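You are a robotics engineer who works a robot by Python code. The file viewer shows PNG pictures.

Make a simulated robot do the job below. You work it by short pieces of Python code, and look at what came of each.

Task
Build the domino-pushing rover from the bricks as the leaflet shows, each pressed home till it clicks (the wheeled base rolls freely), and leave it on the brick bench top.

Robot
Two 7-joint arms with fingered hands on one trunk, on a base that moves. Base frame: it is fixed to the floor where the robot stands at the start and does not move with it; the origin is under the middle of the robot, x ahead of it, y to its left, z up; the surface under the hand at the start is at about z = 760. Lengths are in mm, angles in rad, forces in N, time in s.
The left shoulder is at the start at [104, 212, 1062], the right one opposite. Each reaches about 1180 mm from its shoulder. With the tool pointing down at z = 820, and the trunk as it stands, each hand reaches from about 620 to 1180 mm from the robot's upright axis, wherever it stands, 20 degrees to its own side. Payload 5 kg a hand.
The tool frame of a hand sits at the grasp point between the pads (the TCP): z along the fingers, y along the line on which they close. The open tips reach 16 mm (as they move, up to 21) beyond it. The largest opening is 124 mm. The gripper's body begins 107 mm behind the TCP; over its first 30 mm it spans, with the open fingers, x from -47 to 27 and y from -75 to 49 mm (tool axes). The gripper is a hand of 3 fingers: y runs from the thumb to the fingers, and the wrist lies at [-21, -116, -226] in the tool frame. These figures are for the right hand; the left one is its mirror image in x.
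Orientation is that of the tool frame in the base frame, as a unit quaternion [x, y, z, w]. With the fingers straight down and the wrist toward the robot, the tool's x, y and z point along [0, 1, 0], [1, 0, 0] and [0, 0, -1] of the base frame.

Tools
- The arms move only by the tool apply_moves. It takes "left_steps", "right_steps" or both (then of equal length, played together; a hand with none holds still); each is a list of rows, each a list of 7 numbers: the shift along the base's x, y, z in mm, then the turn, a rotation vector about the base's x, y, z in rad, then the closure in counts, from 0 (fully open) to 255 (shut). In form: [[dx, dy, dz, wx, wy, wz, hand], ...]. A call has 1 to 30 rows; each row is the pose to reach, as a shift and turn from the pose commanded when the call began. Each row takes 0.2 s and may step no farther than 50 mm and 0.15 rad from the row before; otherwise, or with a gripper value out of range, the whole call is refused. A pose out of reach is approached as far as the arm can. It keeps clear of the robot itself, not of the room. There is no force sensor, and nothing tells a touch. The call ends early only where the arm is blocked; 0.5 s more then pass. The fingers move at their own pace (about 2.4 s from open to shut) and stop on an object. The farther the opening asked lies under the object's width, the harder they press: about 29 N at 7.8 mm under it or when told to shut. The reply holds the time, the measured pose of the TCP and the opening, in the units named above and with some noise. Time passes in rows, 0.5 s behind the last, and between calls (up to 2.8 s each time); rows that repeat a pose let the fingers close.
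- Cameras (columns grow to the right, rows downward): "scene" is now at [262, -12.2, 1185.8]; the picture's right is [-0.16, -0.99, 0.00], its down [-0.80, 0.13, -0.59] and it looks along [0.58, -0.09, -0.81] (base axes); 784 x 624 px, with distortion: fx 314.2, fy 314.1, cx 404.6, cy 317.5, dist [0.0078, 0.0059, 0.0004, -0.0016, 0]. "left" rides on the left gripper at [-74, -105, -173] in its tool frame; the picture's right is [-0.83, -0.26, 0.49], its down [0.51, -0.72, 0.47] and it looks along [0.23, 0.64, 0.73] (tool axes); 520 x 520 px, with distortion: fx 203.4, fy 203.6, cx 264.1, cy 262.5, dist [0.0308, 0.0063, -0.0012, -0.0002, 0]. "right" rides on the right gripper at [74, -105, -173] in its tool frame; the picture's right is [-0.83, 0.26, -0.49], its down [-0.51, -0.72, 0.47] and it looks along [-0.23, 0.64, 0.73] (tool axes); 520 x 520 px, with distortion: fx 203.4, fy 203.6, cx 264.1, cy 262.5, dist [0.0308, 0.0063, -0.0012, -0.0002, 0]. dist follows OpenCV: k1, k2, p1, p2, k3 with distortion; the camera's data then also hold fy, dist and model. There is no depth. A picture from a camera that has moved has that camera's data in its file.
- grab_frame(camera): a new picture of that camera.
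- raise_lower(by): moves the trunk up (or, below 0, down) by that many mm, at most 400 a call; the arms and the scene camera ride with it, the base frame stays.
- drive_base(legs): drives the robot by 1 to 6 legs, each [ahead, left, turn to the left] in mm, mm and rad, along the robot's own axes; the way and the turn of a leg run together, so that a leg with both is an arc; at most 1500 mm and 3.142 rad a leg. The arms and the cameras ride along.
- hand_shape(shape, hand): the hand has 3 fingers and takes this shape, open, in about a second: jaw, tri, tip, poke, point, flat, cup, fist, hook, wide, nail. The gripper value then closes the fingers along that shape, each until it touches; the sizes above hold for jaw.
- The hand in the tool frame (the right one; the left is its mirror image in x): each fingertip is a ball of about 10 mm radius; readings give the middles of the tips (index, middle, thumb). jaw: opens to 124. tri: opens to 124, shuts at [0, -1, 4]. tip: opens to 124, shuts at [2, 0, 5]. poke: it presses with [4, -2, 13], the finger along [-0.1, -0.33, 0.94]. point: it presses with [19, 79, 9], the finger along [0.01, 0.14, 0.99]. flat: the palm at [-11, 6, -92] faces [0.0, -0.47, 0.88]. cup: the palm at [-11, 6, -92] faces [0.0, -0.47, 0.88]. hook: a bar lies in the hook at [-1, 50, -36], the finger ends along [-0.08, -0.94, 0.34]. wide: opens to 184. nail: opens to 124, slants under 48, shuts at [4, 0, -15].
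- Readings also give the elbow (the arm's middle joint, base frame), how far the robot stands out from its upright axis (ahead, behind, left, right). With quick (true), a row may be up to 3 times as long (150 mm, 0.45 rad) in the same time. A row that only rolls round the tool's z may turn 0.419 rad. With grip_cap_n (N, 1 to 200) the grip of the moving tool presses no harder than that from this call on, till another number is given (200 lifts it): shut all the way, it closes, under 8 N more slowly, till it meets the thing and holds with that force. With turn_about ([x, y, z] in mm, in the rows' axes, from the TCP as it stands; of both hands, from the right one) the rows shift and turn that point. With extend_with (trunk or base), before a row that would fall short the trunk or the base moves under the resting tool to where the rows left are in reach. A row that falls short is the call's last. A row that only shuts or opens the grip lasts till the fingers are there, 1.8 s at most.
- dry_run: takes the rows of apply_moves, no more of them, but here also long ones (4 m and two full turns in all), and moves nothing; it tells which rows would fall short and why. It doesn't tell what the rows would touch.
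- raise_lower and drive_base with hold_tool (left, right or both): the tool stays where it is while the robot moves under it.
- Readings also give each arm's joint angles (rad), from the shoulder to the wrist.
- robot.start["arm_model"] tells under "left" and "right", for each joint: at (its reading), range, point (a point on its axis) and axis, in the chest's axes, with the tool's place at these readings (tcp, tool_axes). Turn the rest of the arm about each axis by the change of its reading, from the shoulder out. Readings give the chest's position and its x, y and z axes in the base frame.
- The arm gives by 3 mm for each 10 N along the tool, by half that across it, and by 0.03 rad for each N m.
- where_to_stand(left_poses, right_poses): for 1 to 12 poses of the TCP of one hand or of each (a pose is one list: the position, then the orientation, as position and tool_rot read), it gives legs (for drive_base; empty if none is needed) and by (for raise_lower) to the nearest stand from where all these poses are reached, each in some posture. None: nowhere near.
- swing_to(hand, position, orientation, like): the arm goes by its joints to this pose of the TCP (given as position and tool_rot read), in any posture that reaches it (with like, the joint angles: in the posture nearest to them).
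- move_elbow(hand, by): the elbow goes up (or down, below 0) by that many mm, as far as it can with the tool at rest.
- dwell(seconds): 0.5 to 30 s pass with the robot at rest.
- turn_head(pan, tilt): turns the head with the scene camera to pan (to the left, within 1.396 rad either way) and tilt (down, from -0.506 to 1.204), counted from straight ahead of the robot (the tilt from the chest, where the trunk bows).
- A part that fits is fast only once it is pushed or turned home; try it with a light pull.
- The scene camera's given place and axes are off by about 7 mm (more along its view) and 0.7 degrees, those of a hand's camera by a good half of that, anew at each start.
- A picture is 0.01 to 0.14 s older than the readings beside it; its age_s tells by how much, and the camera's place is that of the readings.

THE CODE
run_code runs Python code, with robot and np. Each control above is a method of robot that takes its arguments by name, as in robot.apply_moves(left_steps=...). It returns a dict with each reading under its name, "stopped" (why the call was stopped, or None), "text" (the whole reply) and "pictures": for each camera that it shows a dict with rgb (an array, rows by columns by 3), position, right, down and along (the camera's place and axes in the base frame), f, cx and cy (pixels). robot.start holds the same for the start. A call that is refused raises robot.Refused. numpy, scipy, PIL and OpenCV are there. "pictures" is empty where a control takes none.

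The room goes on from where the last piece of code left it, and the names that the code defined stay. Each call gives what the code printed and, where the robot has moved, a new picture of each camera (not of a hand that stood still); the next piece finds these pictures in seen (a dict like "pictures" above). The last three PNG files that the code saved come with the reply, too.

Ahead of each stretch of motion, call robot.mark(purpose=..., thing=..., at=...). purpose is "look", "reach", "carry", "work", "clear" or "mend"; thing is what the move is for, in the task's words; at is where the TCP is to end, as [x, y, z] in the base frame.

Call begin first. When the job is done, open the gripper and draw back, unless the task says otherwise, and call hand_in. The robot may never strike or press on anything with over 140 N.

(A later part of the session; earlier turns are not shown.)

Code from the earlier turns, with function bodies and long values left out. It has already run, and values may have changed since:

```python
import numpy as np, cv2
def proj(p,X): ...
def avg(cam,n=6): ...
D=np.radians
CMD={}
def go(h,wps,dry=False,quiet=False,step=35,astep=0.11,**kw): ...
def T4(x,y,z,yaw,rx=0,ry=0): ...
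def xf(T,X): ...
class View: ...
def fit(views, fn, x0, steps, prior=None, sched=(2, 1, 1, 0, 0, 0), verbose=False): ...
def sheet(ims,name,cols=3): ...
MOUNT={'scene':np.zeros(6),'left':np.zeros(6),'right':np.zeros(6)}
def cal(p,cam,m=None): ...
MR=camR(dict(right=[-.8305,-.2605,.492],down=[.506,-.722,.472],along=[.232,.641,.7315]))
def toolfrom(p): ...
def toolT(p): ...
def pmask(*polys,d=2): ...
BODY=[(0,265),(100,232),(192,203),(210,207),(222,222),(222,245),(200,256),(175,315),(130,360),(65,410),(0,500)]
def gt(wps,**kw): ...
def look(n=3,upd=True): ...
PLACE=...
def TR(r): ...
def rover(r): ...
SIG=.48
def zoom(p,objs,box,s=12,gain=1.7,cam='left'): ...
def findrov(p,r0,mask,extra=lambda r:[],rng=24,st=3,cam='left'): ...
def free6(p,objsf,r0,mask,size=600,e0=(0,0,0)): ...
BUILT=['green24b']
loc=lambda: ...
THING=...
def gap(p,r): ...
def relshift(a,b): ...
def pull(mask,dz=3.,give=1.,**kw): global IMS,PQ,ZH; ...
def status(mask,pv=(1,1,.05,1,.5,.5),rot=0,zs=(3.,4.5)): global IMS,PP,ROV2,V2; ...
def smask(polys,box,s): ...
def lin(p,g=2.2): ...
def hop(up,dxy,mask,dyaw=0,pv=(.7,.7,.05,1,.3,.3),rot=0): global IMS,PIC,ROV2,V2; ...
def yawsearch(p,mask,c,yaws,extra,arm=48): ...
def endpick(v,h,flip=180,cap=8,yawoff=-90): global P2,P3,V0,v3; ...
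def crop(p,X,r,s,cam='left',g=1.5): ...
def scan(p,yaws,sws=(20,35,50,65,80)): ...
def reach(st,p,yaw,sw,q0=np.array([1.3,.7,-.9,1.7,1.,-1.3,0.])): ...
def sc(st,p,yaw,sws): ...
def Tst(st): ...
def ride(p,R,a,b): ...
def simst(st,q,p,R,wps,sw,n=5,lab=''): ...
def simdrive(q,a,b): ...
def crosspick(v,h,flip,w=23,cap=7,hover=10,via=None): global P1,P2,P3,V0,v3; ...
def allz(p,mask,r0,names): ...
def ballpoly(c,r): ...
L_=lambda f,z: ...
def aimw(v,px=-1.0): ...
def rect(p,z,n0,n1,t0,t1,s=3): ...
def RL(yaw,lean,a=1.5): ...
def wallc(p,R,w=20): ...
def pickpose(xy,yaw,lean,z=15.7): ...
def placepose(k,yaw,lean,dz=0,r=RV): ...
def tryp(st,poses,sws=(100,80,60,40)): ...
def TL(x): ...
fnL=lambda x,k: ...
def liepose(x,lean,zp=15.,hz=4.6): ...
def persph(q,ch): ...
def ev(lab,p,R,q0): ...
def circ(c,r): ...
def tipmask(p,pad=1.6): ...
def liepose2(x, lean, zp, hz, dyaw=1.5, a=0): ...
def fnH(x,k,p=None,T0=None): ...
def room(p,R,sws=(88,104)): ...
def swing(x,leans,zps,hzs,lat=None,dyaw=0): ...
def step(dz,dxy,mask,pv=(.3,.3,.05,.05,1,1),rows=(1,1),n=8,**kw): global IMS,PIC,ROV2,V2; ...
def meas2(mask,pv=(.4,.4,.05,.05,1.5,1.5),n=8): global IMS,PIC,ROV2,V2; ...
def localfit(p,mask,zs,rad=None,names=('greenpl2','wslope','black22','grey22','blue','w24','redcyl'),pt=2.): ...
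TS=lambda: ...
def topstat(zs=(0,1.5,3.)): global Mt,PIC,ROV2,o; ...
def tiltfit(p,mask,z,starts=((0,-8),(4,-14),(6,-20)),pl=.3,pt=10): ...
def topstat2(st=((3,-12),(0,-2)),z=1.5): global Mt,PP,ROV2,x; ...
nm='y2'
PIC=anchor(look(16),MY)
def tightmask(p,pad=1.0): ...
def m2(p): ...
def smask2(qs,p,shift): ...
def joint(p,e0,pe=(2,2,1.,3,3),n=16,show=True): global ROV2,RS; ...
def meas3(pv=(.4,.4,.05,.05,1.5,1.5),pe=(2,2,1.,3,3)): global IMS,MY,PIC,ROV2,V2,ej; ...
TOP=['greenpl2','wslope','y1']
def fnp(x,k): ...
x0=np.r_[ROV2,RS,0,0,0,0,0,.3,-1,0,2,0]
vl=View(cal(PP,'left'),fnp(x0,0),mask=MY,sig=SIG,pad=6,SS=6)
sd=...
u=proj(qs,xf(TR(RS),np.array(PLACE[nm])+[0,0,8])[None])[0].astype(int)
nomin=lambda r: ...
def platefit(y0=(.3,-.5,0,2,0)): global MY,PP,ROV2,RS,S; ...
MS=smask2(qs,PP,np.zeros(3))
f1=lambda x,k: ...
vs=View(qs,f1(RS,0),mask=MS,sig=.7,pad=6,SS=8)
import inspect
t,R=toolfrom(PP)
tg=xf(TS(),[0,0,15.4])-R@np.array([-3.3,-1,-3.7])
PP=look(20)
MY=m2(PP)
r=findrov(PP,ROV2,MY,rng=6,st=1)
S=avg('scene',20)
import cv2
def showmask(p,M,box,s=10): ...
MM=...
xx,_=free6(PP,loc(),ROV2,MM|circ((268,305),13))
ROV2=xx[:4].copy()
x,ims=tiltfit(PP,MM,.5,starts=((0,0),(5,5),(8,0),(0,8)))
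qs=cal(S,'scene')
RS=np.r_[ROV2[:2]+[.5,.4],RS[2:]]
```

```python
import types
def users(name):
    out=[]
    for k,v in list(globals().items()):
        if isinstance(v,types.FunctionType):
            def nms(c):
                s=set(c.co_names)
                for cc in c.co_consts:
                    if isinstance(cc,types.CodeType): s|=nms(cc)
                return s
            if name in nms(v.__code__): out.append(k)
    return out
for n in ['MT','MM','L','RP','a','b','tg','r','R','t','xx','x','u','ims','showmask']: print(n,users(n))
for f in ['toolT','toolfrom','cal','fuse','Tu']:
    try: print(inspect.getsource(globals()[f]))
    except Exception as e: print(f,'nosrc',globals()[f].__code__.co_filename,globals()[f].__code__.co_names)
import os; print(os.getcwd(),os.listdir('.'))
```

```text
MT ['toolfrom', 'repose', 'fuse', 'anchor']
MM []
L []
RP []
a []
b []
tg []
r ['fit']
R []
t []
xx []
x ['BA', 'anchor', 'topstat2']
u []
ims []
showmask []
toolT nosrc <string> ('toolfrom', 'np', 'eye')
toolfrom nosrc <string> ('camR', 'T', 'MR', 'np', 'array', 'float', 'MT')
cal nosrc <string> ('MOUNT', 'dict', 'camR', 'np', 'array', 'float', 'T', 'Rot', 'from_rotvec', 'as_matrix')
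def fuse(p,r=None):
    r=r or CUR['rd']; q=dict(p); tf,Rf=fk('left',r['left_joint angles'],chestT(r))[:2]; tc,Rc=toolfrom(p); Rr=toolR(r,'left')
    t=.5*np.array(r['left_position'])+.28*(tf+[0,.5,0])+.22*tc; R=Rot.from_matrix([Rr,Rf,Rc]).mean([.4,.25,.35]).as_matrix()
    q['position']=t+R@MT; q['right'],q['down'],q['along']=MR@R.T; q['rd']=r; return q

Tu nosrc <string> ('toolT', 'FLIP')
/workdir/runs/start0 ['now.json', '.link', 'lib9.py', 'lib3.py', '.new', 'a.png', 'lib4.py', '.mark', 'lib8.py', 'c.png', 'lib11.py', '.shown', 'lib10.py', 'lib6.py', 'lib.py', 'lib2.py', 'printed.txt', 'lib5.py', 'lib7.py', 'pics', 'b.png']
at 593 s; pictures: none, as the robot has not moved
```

```python
import re,glob
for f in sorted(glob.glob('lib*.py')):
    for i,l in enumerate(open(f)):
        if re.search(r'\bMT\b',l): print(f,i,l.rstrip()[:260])
print(MOUNT)
# cross-check: stored fused pictures satisfy position = t + R@MT
for k in ['PIC','PR','P2','PP']:
    p=globals()[k]; R_=np.array([p['right'],p['down'],p['along']]).T@MR
    print(k, R_.T@(np.array(p['position'])-np.array(p['rd']['left_position'])))
```

```text
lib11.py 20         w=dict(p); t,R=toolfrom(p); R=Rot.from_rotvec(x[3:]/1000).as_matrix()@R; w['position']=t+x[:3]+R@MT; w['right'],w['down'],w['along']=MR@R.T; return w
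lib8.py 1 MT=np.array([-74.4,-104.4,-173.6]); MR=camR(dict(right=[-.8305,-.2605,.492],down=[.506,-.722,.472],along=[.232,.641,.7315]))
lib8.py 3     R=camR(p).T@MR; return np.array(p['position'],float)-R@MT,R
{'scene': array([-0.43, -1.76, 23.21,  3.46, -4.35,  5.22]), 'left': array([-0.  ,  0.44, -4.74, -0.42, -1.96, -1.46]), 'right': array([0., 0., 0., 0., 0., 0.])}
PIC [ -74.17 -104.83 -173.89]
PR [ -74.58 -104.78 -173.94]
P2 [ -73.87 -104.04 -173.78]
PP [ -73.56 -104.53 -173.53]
at 593 s; pictures: none, as the robot has not moved
```

```python
MT=np.array([-74.4,-104.4,-173.6]); print(toolfrom(PP)[0],'expect [670.51 160.43 892.8]')
qs=cal(S,'scene'); RS=np.r_[ROV2[:2]+[.5,.4],RS[2:]]
x0=np.r_[ROV2,RS,0,0,0,0,0,.3,-.5,0,2,0]; MS=smask2(qs,PP,np.r_[RS[:2]-ROV2[:2],RS[3]-ROV2[3]])
vl=View(cal(PP,'left'),fnp(x0,0),mask=MM,sig=SIG,pad=6,SS=6); vs=View(qs,fnp(x0,1),mask=MS,sig=.7,pad=5,SS=10)
x,sd=fit([vl,vs],fnp,x0,(.3,.3,.3,.3,.5,.5,.4,.5,.3,.3,.3,.7,.7,.3,.3,.3,1,1),prior=np.r_[2,2,1,1,2,2,1,1,1,1,1,3,3,1,1,2,5,5],sched=(1,1,0,0,0,0,0))
print(np.round(x[:8],2)); print('plate',np.round(x[8:13],2),np.round(sd[8:13],2),'\npart on plate',np.round(x[13:],2),np.round(sd[13:],2))
u=proj(qs,xf(TR(x[4:8]),np.array(PLACE[nm])+[0,0,0])[None])[0].astype(int)
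sheet(zoom(PP,nomin(x[:4]),(245,285,305,345),s=11,gain=2)+zoom(S,nomin(x[4:8]),(u[0]-20,u[1]-26,u[0]+34,u[1]+28),s=12,gain=1.7,cam='scene'),'b.png',2)
```

```text
[670.51 160.43 892.8 ] expect [670.51 160.43 892.8]
[691.85 121.26 -89.27   0.54 692.52 121.44 -89.36  -0.76]
plate [-0.18 -0.93 -0.38  0.64  0.51] [0.1  0.11 0.18 0.35 0.34] 
part on plate [ 0.23 -0.26  0.14  1.25  0.25] [0.19 0.16 0.21 0.59 0.64]
at 593 s; pictures: b.png
```

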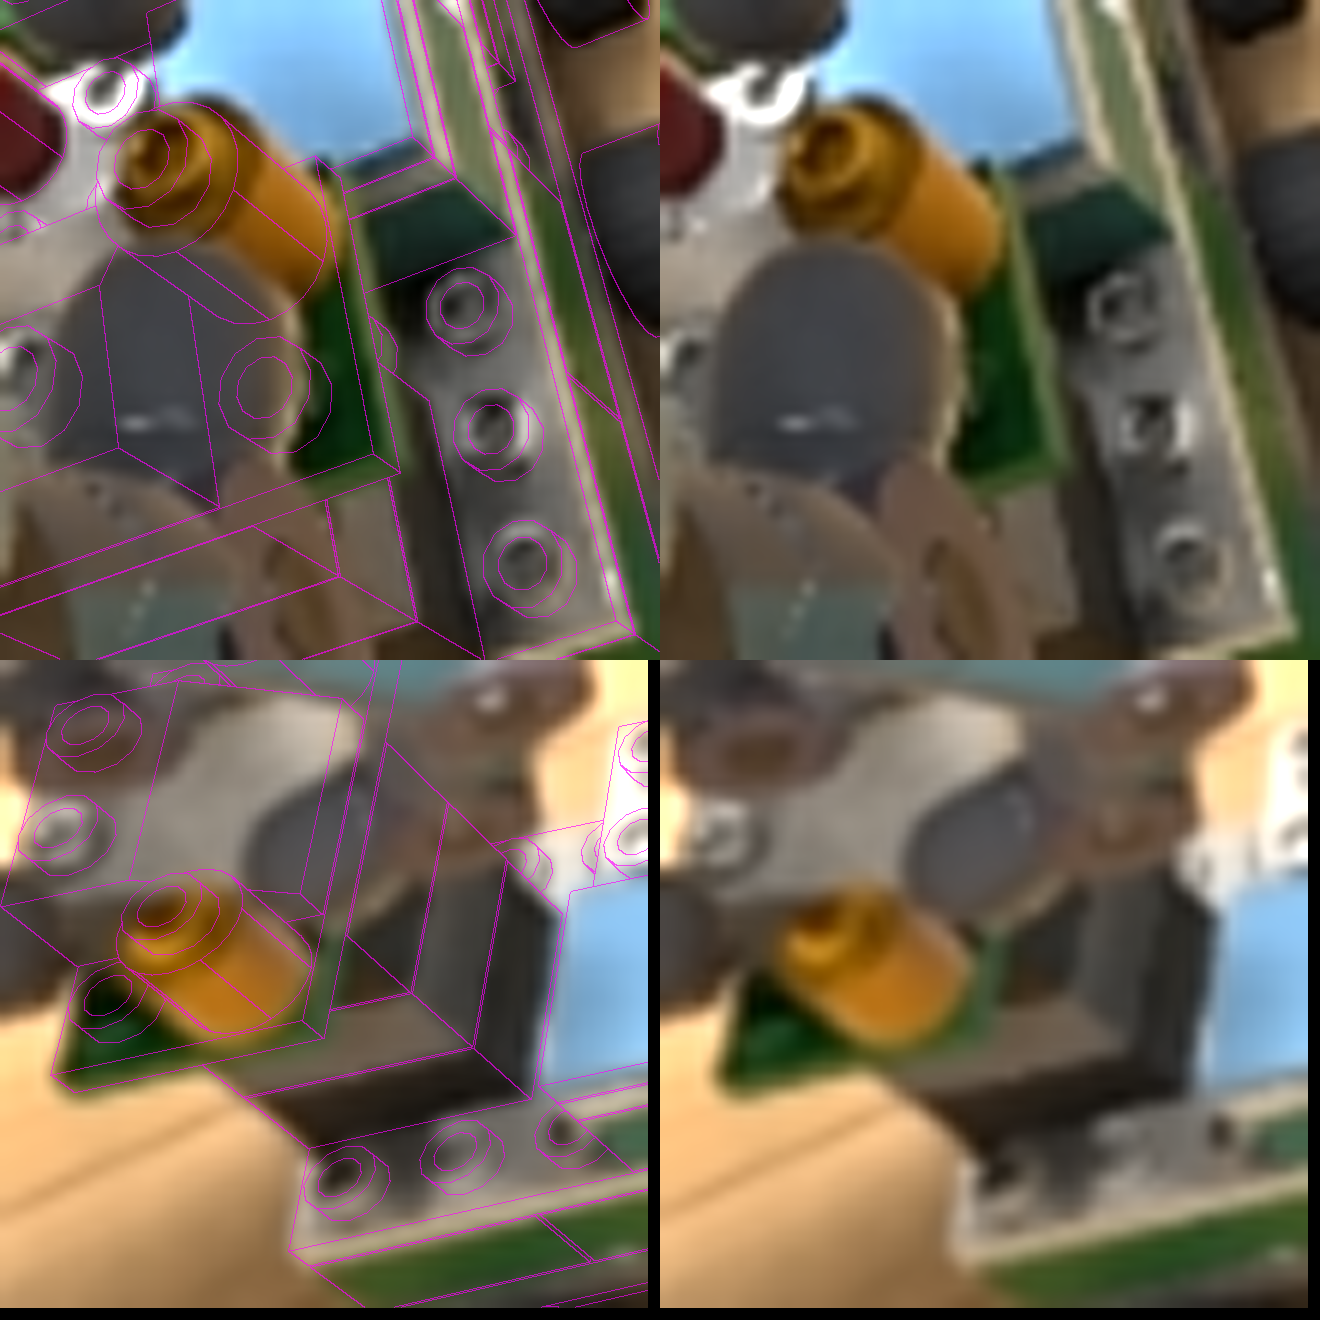

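```python
def fpl(x,k):
    r=x[:4]; Tp=TR(r)@T4(-48,0,92.8,0)@T4(x[4],x[5],x[6],0,D(x[7]),D(x[8]))@T4(48,0,-92.8,0)
    return [o for o in rover(r) if o[0] not in TOP+['y2']]+[(n,Tp@T4(*PLACE[n],0)) for n in TOP]
outs=[]
for k in ['PR','PA']:
    p=globals()[k]; Mk=tipmask(p,2.5)
    r=findrov(p,ROV2,Mk,rng=14,st=1)
    x0=np.r_[r[:4],0,0,0,0,0]; v=View(cal(p,'left'),fpl(x0,0),mask=Mk,sig=SIG,pad=6,SS=6)
    x,sd=fit([v],fpl,x0,(.3,.3,.3,.3,.3,.3,.3,.7,.7),prior=np.r_[3,3,2,1.5,1,1,1,3,3],sched=(1,1,0,0,0,0,0))
    print(k,np.round(x,2),np.round(sd,2))
    u=proj(cal(p,'left'),xf(TR(x[:4]),[-48,0,80])[None])[0].astype(int)
    outs+=zoom(p,[o for o in rover(x[:4]) if o[0]!='y2'],(u[0]-45,u[1]-45,u[0]+45,u[1]+45),s=7,gain=1.8)
sheet(outs,'a.png',2)
print(sorted(os.listdir('pics'))[-20:],len(os.listdir('pics')))
```

```text
roll search [(0.191, -1.0), (0.225, 0.0), (0.23, -2.0), (0.304, 1.0)]
PR [692.13 122.33 -89.27   0.23   0.2   -0.29   0.19   0.18  -0.73] [0.03 0.03 0.02 0.1  0.07 0.07 0.17 0.11 0.16]
  roll search [(0.225, -1.0), (0.253, 0.0), (0.275, -2.0), (0.323, 1.0)]
PA [690.84 122.08 -89.33   0.47  -0.5   -0.04  -0.43   0.75   0.77] [0.02 0.02 0.02 0.06 0.2  0.11 0.3  0.19 0.53]
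['990_scene.json', '990_scene.png', '991_scene.json', '991_scene.png', '992_scene.json', '992_scene.png', '993_scene.json', '993_scene.png', '994_scene.json', '994_scene.png', '995_scene.json', '995_scene.png', '996_scene.json', '996_scene.png', '997_scene.json', '997_scene.png', '998_scene.json', '998_scene.png', '999_scene.json', '999_scene.png'] 7172
at 593 s; pictures: a.png
```

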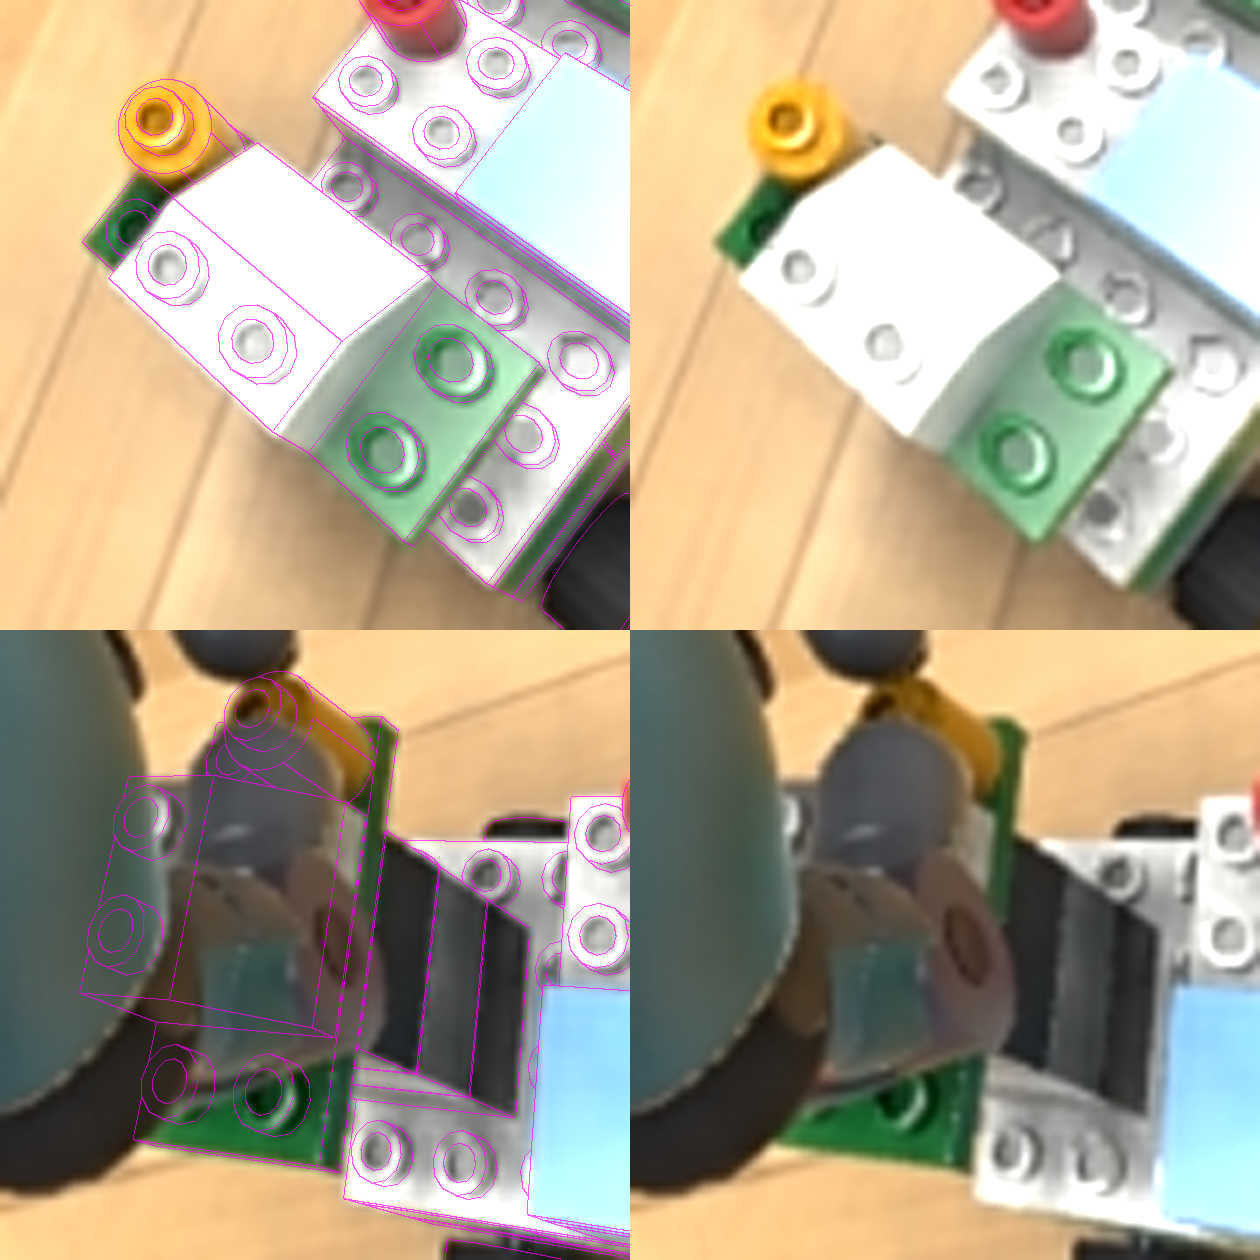

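```python
print(PIC['rd']['left_fingertips'])
t,R=toolfrom(PP); PF0=PP; SF0=S
ROV2=np.array([691.85,121.26,-89.27,.54])
c=xf(TR(ROV2),np.array(PLACE[nm])+[.25,-1.77,15.4-.5]); tg=c-R@np.array([-3.2,-1,-3.7]); print(c,tg,tg-t)
robot.mark(purpose='reach',thing=THING[nm],at=[float(v) for v in tg])
gt([(np.r_[tg[:2],t[2]],None,None,8)],quiet=True)
PP=look(10); print('pinch point minus brick centre',xf(toolT(PP),[-3.2,-1,-3.7])-c)
xx,_=free6(PP,loc(),ROV2,MM|circ((268,305),14)); print('in the camera frame: hand off by',xf(toolT(PP),[-3.2,-1,-3.7])-xf(TR(xx[:4]),np.array(PLACE[nm])+[.25,-1.77,15.4-.5]))
```

```text
[[-6.3, 11.2, -13.6], [11.9, -2.9, -70.9], [-2.6, -17.0, -16.9]]
[665.58 160.68 896.33] [668.78 159.97 892.57] [-1.73 -0.47 -0.23]
  true [669.35 160.09 893.27] yaw -82.34 tilt [-1.45 -2.21] cmd-true [1.15 0.75 0.07]
pinch point minus brick centre [0.56 0.12 0.7 ]
rover x,y,yaw,dz,roll,pitch [692.65 121.73 -89.21   0.97   0.13   0.16] rms 8.0
in the camera frame: hand off by [-0.2  -0.32  0.28]
at 594 s; pictures: scene
```

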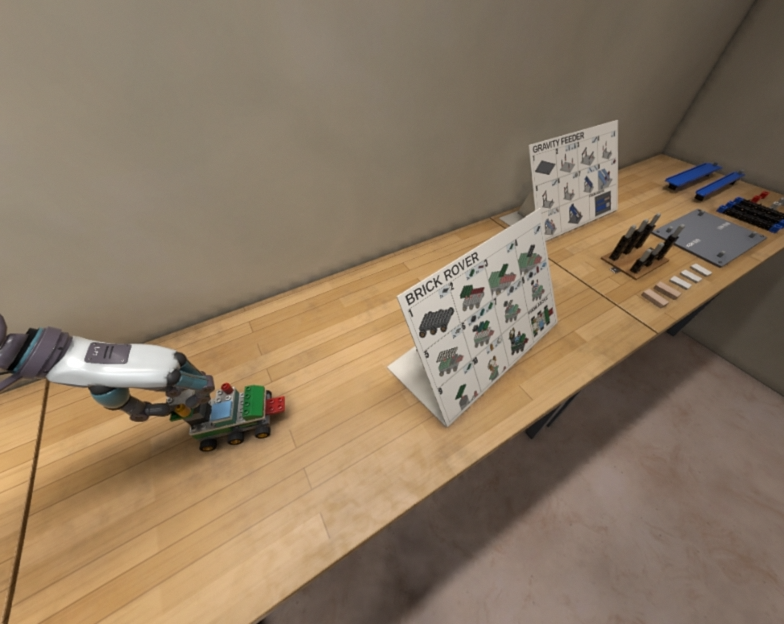

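```python
ROV2=xx[:4].copy()
go('left',[(None,None,255)],quiet=True,grip_cap_n=7)
PP=look(20); S=avg('scene',20); print(PP['rd']['left_fingertips'],PP['rd']['left_width'])
def pfit(MMk,show='b.png',y0=(.2,-.2,0,1,0)):
    global ROV2,RS
    qs=cal(S,'scene')
    r=findrov(PP,ROV2,MMk,rng=5,st=1); xx,_=free6(PP,loc(),r,MMk|circ((268,305),14)); RS[1]+=xx[1]-ROV2[1]; ROV2=xx[:4].copy()
    x0=np.r_[ROV2,RS,0,-.5,0,0,0,y0]; MS=smask2(qs,PP,np.r_[RS[:2]-ROV2[:2],RS[3]-ROV2[3]])
    vl=View(cal(PP,'left'),fnp(x0,0),mask=MMk,sig=SIG,pad=6,SS=6); vs=View(qs,fnp(x0,1),mask=MS,sig=.7,pad=5,SS=10)
    x,sd=fit([vl,vs],fnp,x0,(.3,.3,.3,.3,.5,.5,.4,.5,.3,.3,.3,.7,.7,.3,.3,.3,1,1),prior=np.r_[2,2,1,1,2,2,1,1,1,1,1,3,3,1,1,2,5,5],sched=(1,1,0,0,0,0,0))
    print(np.round(x[:8],2)); print('plate',np.round(x[8:13],2),np.round(sd[8:13],2),'\npart on plate',np.round(x[13:],2),np.round(sd[13:],2)); RS=x[4:8].copy()
    print('hand over rover z %.2f  cmd z %.2f'%(toolfrom(PP)[0][2]-x[3],CMD['left'][0][2]))
    u=proj(qs,xf(TR(x[4:8]),np.array(PLACE[nm]))[None])[0].astype(int)
    sheet(zoom(PP,nomin(x[:4]),(245,280,305,340),s=11,gain=2)+zoom(S,nomin(x[4:8]),(u[0]-20,u[1]-26,u[0]+34,u[1]+28),s=12,gain=1.7,cam='scene'),show,2); return x
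RS=np.array([692.52,121.44,-89.36,-0.76]); ROV2_=ROV2.copy()
MY=m2(PP); xA=pfit(MY); PA2=PP; SA2=S
```

```text
true [669.63 160.23 893.43] yaw -82.30 tilt [-1.46 -2.22] cmd-true [ 0.86  0.6  -0.09]
[[-6.4, 13.1, -13.7], [12.6, -4.6, -62.6], [-2.6, -16.2, -16.4]] 6.6
  roll search [(0.146, -2.0), (0.148, -1.0), (0.166, -3.0), (0.178, 0.0)]
rover x,y,yaw,dz,roll,pitch [692.87 123.15 -89.24   0.52   0.09   0.05] rms 7.7
[692.85 123.06 -89.26   0.46 692.52 122.86 -89.34  -0.66]
plate [ 0.04 -0.84 -1.06 -0.35  0.05] [0.1  0.12 0.22 0.41 0.46] 
part on plate [ 0.4  -0.64  0.9   2.26 -0.69] [0.21 0.19 0.29 0.67 0.9 ]
hand over rover z 892.97  cmd z 893.34
at 595 s; pictures: scene, left, b.png
```

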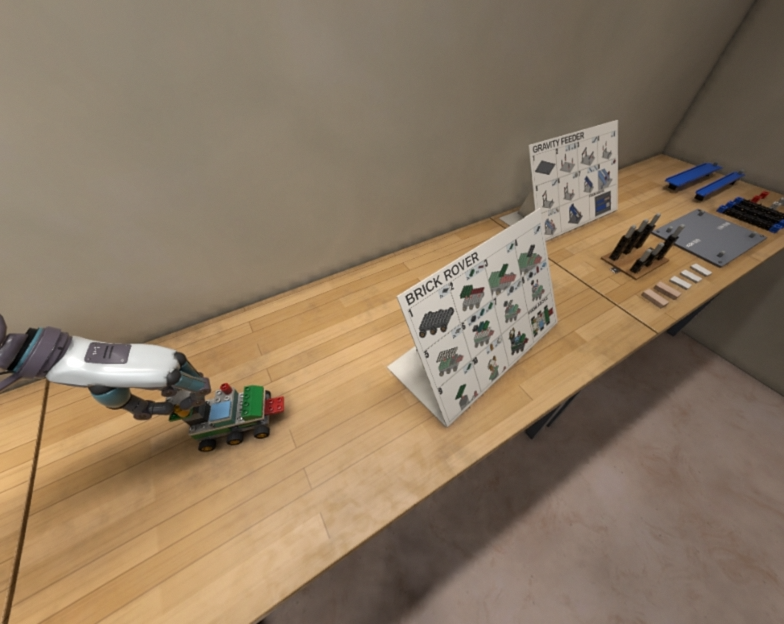

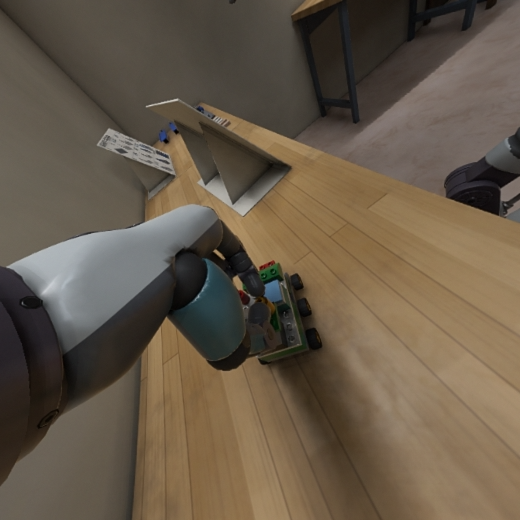

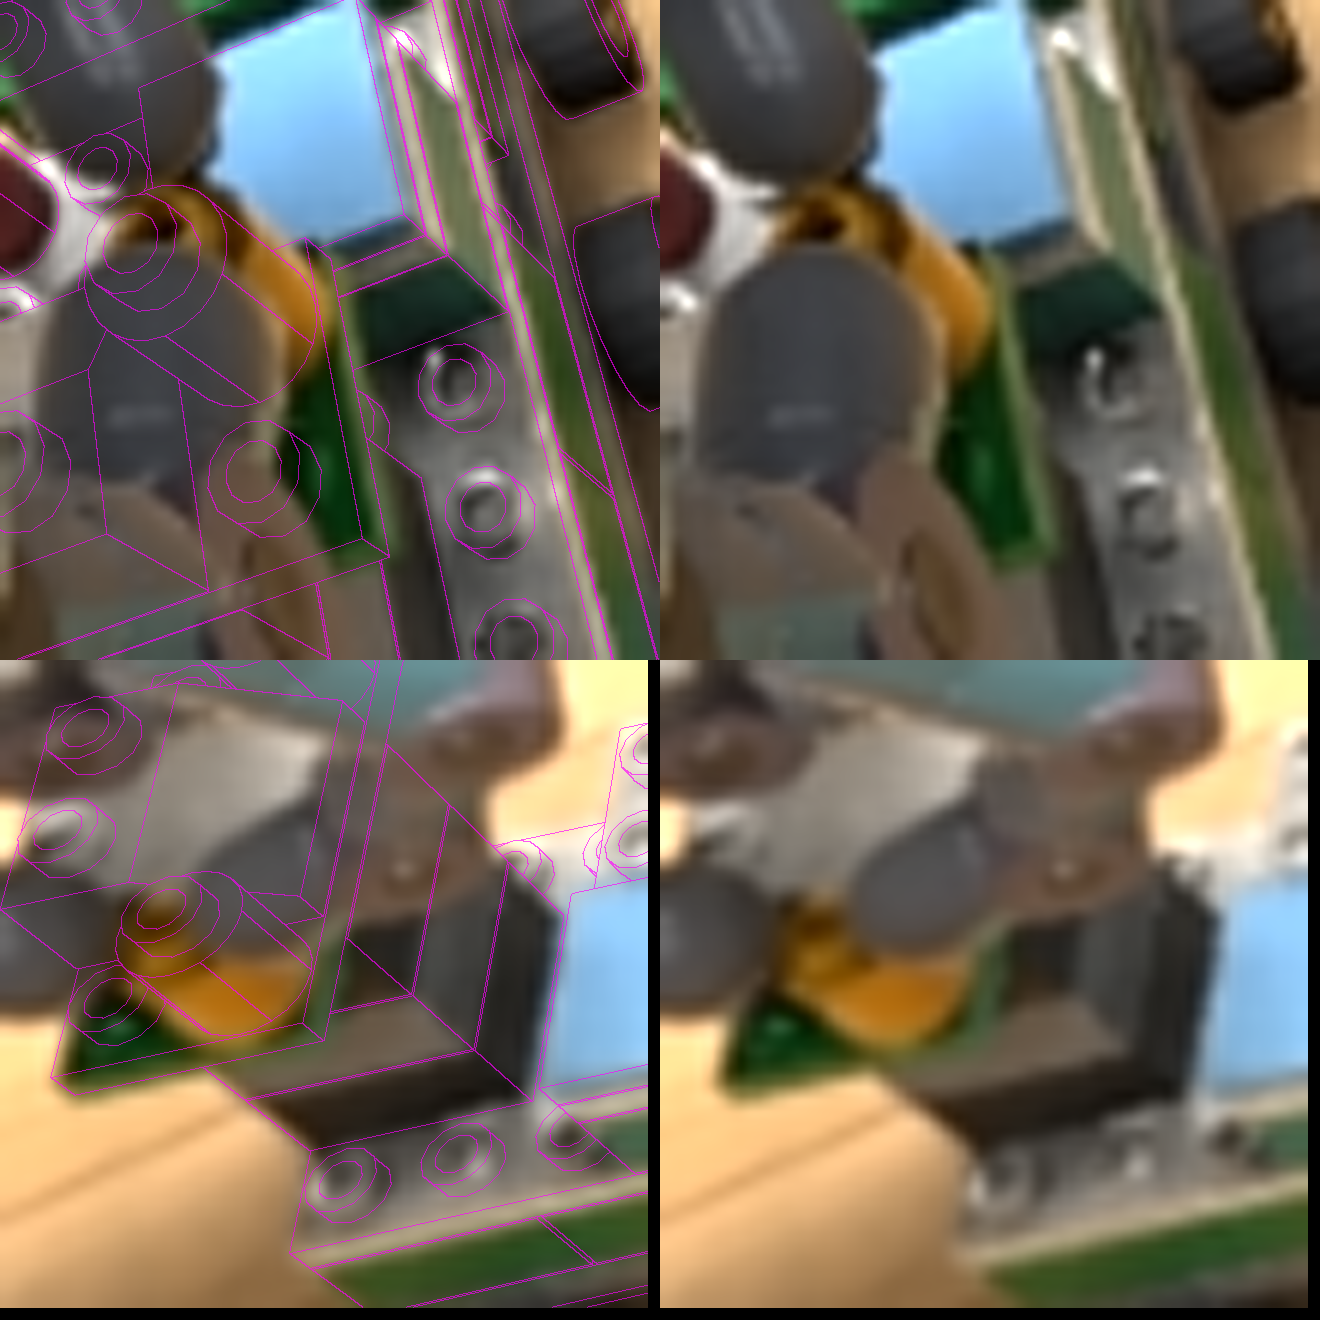

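```python
p0,R0=CMD['left']; ZC0=p0[2]
robot.mark(purpose='work',thing=THING[nm],at=[float(v) for v in toolfrom(PP)[0]])
go('left',[(p0+[.6,0,-4.2],None,None,2.2)],quiet=True,grip_cap_n=10)
PP=look(20,upd=False); S=avg('scene',20); print(PP['rd']['left_fingertips'],PP['rd']['left_width'])
MY=m2(PP); xB=pfit(MY); PB2=PP; SB2=S
```

```text
true [669.86 160.56 891.5 ] yaw -82.27 tilt [-1.38 -2.3 ] cmd-true [ 1.23  0.27 -2.36]
[[-6.4, 13.1, -13.7], [13.8, -3.2, -69.7], [-2.6, -16.2, -16.4]] 7.2
  roll search [(0.145, -1.0), (0.156, 0.0), (0.163, -2.0), (0.185, -3.0)]
rover x,y,yaw,dz,roll,pitch [692.9  123.12 -89.3   -0.77   0.03   0.04] rms 7.9
[692.79 123.24 -89.28  -0.48 692.27 123.36 -89.34  -0.39]
plate [ 0.09 -1.14 -1.33 -0.52  0.45] [0.1  0.11 0.22 0.37 0.46] 
part on plate [ 0.28 -0.56  0.52  1.   -1.85] [0.24 0.16 0.28 0.63 0.83]
hand over rover z 891.98  cmd z 889.14
at 596 s; pictures: scene, b.png
```

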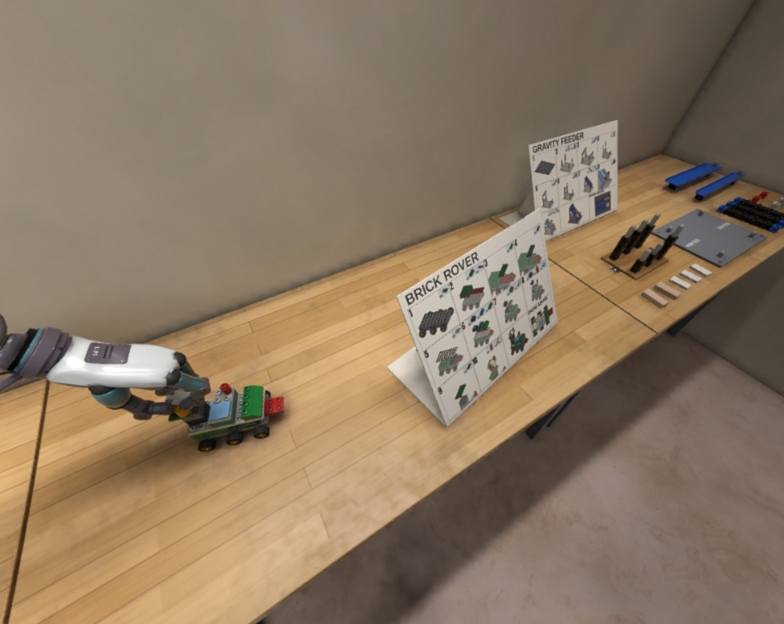

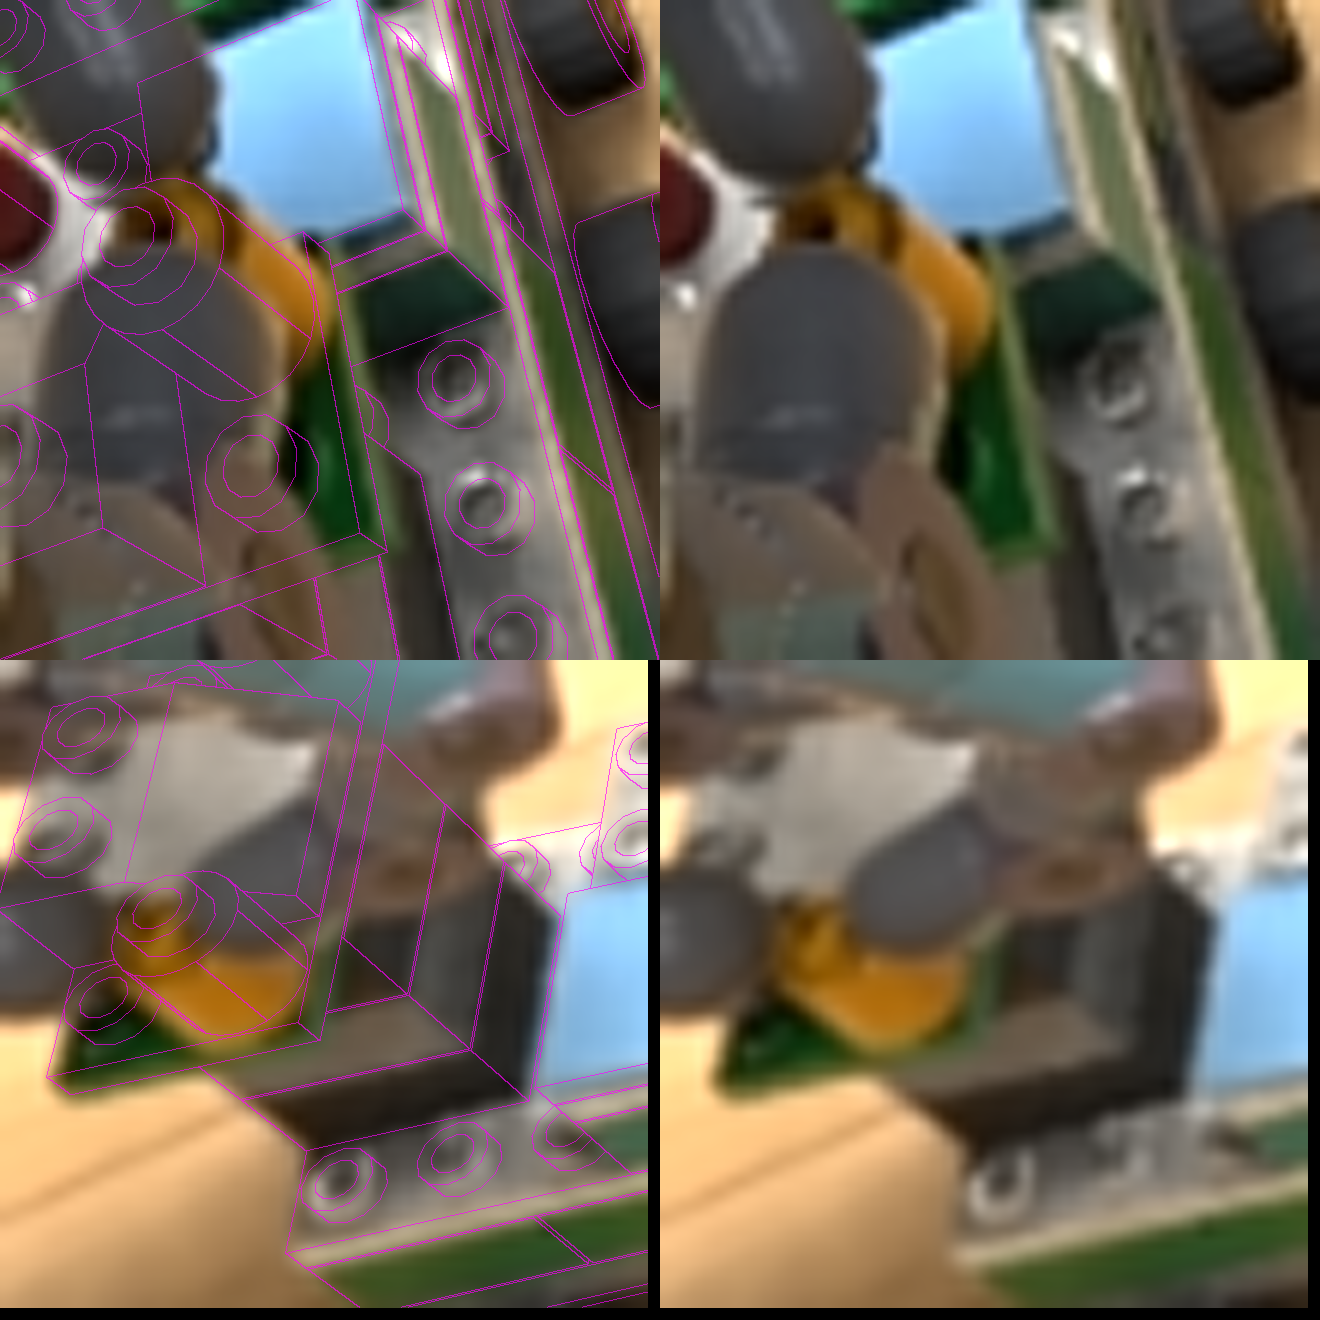

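```python
from scipy.ndimage import gaussian_filter as gf_, map_coordinates as mc_
from scipy.optimize import least_squares as lsq_
def pshift(A,B,poly,sig=.6):
    m=np.zeros(A.shape[:2],np.uint8); cv2.fillPoly(m,[np.array(poly,np.int32)],1); v,u=np.nonzero(m)
    Af=[gf_(np.asarray(A,np.float32)[...,c],sig) for c in range(3)]; Bf=[gf_(np.asarray(B,np.float32)[...,c],sig) for c in range(3)]
    def res(z): return np.concatenate([mc_(Bf[c],[v+z[1],u+z[0]],order=3,mode='nearest')*z[2]+z[3]-Af[c][v,u] for c in range(3)])
    s=lsq_(res,[0,0,1,0],diff_step=None,x_scale=[.1,.1,.01,1],jac='3-point',loss='soft_l1',f_scale=4); return np.round(s.x[:2],2),round(float(np.sqrt(np.mean(s.fun**2))),1)
PATCH={'y2 top':[(256,297),(266,296),(268,301),(256,301)],'y2 side':[(267,298),(276,304),(275,312),(271,310)],'plate edge':[(275,314),(281,312),(283,331),(274,333)],'blue':[(268,281),(279,278),(284,299),(272,303)],
 'w44a':[(284,308),(293,306),(301,346),(288,349)],'rear edge':[(272,350),(303,340),(306,352),(274,362)],'wheels':[(300,295),(312,293),(325,345),(310,350)],'thumb':[(250,301),(270,301),(271,325),(250,325)],'bench':[(330,250),(420,250),(420,380),(340,380)]}
def cmpL(a,b):
    for k,pl in PATCH.items(): print('  %-11s'%k,*pshift(a['rgb'],b['rgb'],pl))
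cmpL(PA2,PB2)
q=cal(PB2,'left')
for lab,X in (('y2',[-40,-24,110]),('plate',[-56,-32,97]),('blue',[0,-20,67]),('w44a',[-40,-26,36])):
    X0=xf(TR(ROV2),X); u0=proj(q,X0[None])[0]; Rr=TR(ROV2)[:3,:3]
    print(lab,u0.round(1),'px per mm of rover x,y,z',[np.round(proj(q,(X0+Rr[:,i])[None])[0]-u0,2) for i in range(3)])
```

```text
y2 top      [-0.29 -0.22] 4.5
  y2 side     [-0.14 -0.45] 2.4
  plate edge  [ 0.04 -0.42] 1.6
  blue        [ 0.01 -0.48] 2.2
  w44a        [-0.06 -0.24] 5.7
  rear edge   [-0.01 -0.34] 2.4
  wheels      [ 0.13 -0.31] 1.6
  thumb       [-0.03 -0.01] 1.9
  bench       [-0.11 -0.88] 0.5
y2 [262.1 305.6] px per mm of rover x,y,z [array([-0.13, -0.85]), array([-0.82,  0.33]), array([-0.46, -0.34])]
plate [276.9 321.3] px per mm of rover x,y,z [array([-0.17, -0.91]), array([-0.85,  0.31]), array([-0.42, -0.3 ])]
blue [271.  291.5] px per mm of rover x,y,z [array([-0.12, -0.63]), array([-0.66,  0.27]), array([-0.34, -0.31])]
w44a [290.7 325.6] px per mm of rover x,y,z [array([-0.17, -0.73]), array([-0.69,  0.24]), array([-0.29, -0.23])]
at 596 s; pictures: none, as the robot has not moved
```

```python
p0,R0=CMD['left']
go('left',[(p0+[.2,0,-1.7],None,None,2.2)],quiet=True,grip_cap_n=11)
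PP=look(20,upd=False); S=avg('scene',20); print(PP['rd']['left_fingertips'],PP['rd']['left_width'])
MY=m2(PP); xC=pfit(MY); PC2=PP; SC2=S
cmpL(PA2,PC2)
```

```text
true [670.11 159.94 891.7 ] yaw -82.26 tilt [-1.35 -2.3 ] cmd-true [ 1.19  0.9  -4.26]
[[-6.5, 12.7, -14.5], [13.1, -3.2, -70.5], [-2.6, -16.2, -16.4]] 7.1
  roll search [(0.146, 0.0), (0.156, 1.0), (0.162, -1.0), (0.186, -2.0)]
rover x,y,yaw,dz,roll,pitch [693.44 122.39 -89.26  -0.46   0.03   0.01] rms 7.8
[693.32 122.49 -89.26  -0.19 692.54 122.97 -89.29  -0.83]
plate [ 0.03 -1.34 -1.04 -0.14 -0.21] [0.1  0.12 0.22 0.43 0.48] 
part on plate [ 0.38 -0.52  0.35  1.21 -1.77] [0.21 0.18 0.28 0.65 0.78]
hand over rover z 891.89  cmd z 887.44
  y2 top      [-0.23 -0.32] 4.9
  y2 side     [-0.2 -0.5] 2.7
  plate edge  [-0.04 -0.59] 2.3
  blue        [-0.24 -0.51] 2.4
  w44a        [-0.19 -0.35] 5.4
  rear edge   [-0.23 -0.35] 2.1
  wheels      [-0.09 -0.32] 1.2
  thumb       [-0.03  0.04] 2.1
  bench       [-0.08 -0.59] 0.5
at 597 s; pictures: scene, b.png
```

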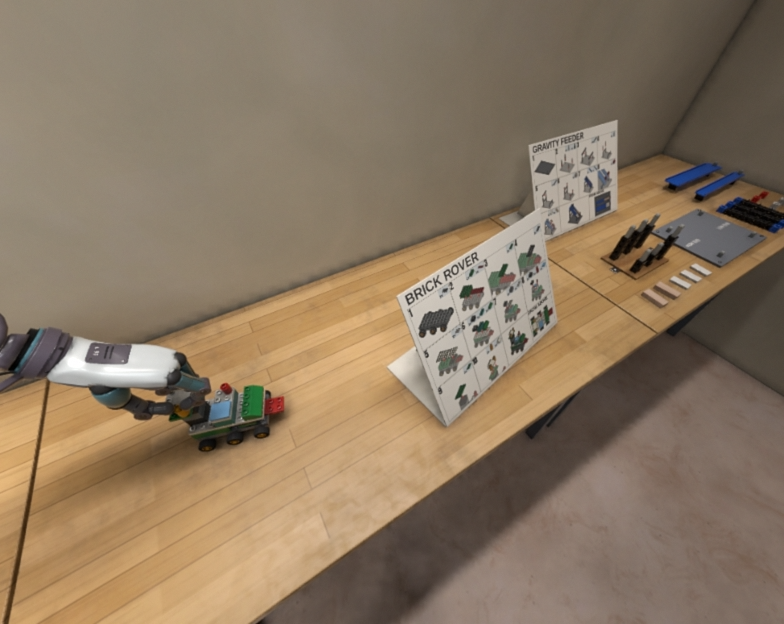

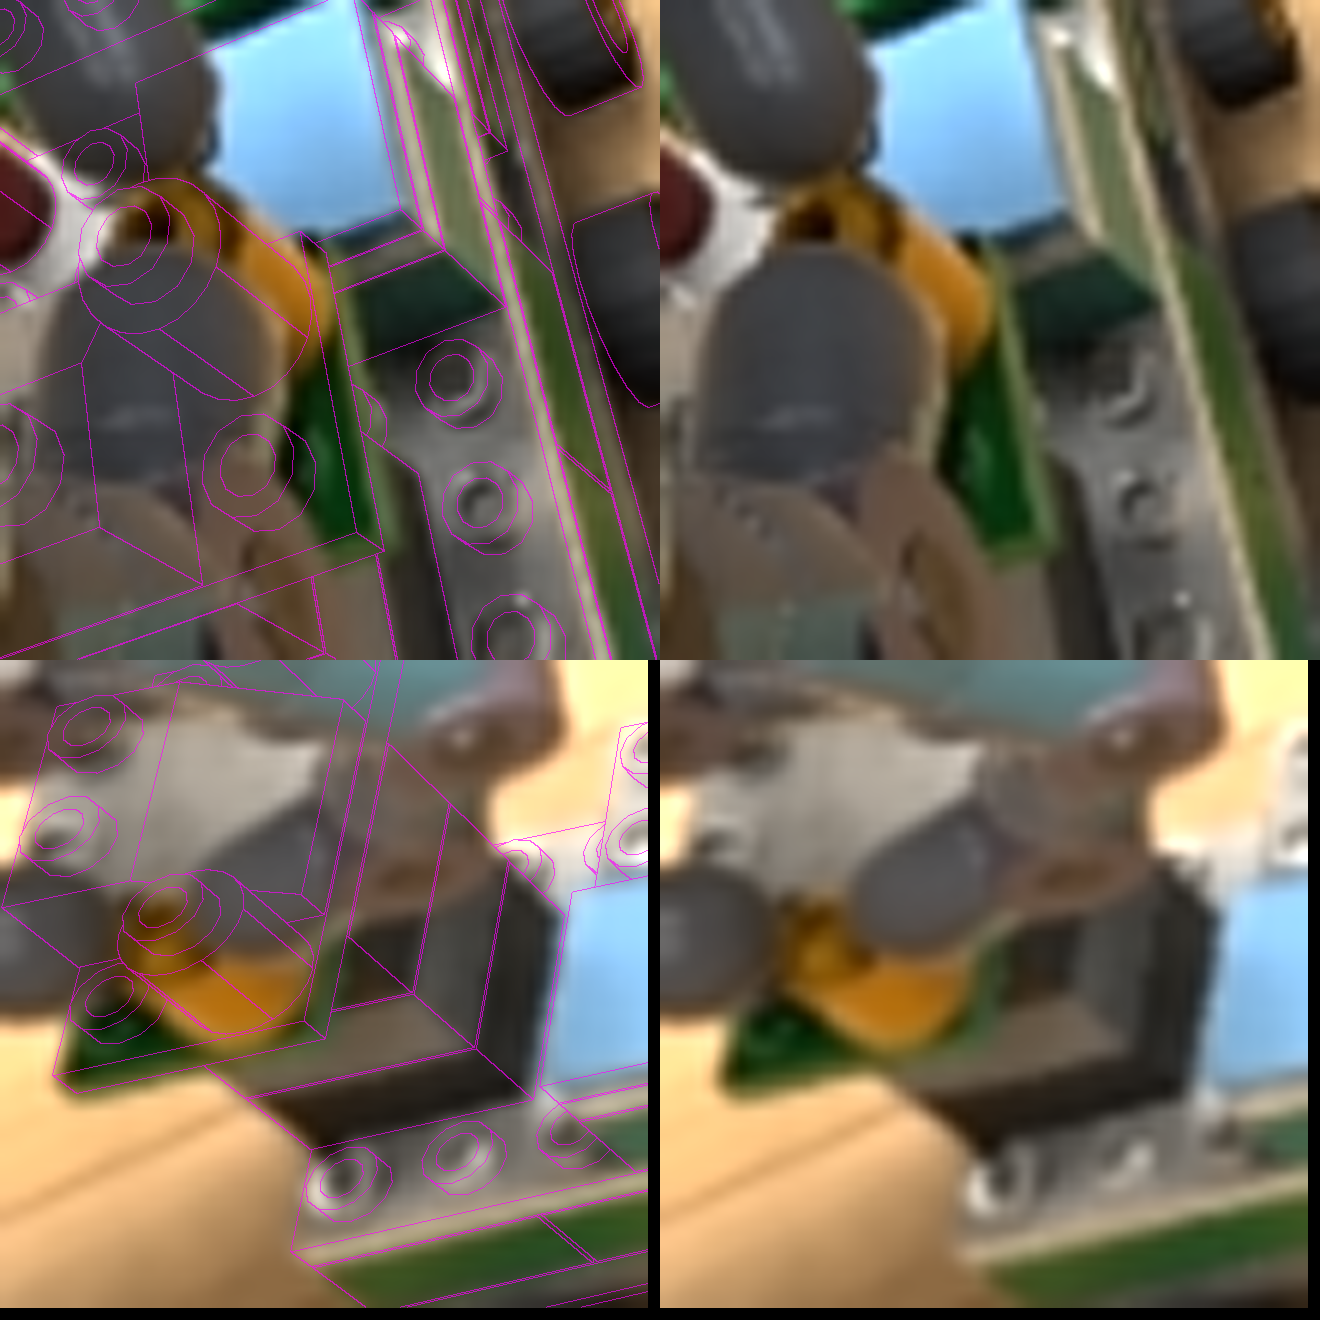

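```python
if nm not in BUILT: BUILT.append(nm)
p0,R0=CMD['left']
robot.mark(purpose='work',thing=THING[nm],at=[float(v) for v in toolfrom(PP)[0]+[0,0,4]])
go('left',[(np.r_[p0[:2],896.3],None,None,5)],quiet=True,grip_cap_n=9)
PQ=look(20,upd=False); S=avg('scene',20); print(PQ['rd']['left_fingertips'],PQ['rd']['left_width'])
MY=m2(PQ); r0=findrov(PQ,ROV2,MY,rng=6,st=1.5); x6,IMS=free6(PQ,loc(),r0,MY|circ((268,305),14),e0=(1,0,0))
print('seat rose %.2f'%(x6[3]-D(x6[5])*PLACE[nm][0]+D(x6[4])*PLACE[nm][1]))
cmpL(PA2,PQ)
def crop(p,box,s,g=1.8):
    x0,y0,x1,y1=box; I=np.clip(np.asarray(p['rgb'],np.float32)[y0:y1,x0:x1]*g,0,255); return np.clip(cv2.resize(I,None,fx=s,fy=s,interpolation=cv2.INTER_CUBIC),0,255).astype(np.uint8)
sheet([crop(PA2,(240,270,330,360),7),crop(PQ,(240,270,330,360),7),crop(SA2,(160,375,250,465),7),crop(S,(160,375,250,465),7)],'a.png',2)
```

```text
true [670.04 159.93 895.2 ] yaw -82.39 tilt [-1.46 -2.28] cmd-true [1.26 0.9  1.1 ]
[[-6.9, 12.2, -13.3], [13.1, -3.2, -70.5], [-2.6, -16.2, -16.4]] 5.3
  roll search [(0.158, -1.5), (0.177, -3.0), (0.186, 0.0), (0.198, -4.5)]
rover x,y,yaw,dz,roll,pitch [692.57 125.2  -89.42   0.57  -0.12   1.6 ] rms 8.4
seat rose 1.73
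  y2 top      [0.91 0.08] 7.1
  y2 side     [ 0.93 -0.03] 3.3
  plate edge  [ 0.74 -0.16] 3.6
  blue        [1.16 0.77] 4.6
  w44a        [0.79 1.2 ] 7.8
  rear edge   [0.56 1.35] 3.6
  wheels      [1.22 1.94] 3.0
  thumb       [ 0.67 -0.23] 3.5
  bench       [0.61 0.25] 0.6
at 598 s; pictures: scene, left, a.png
```

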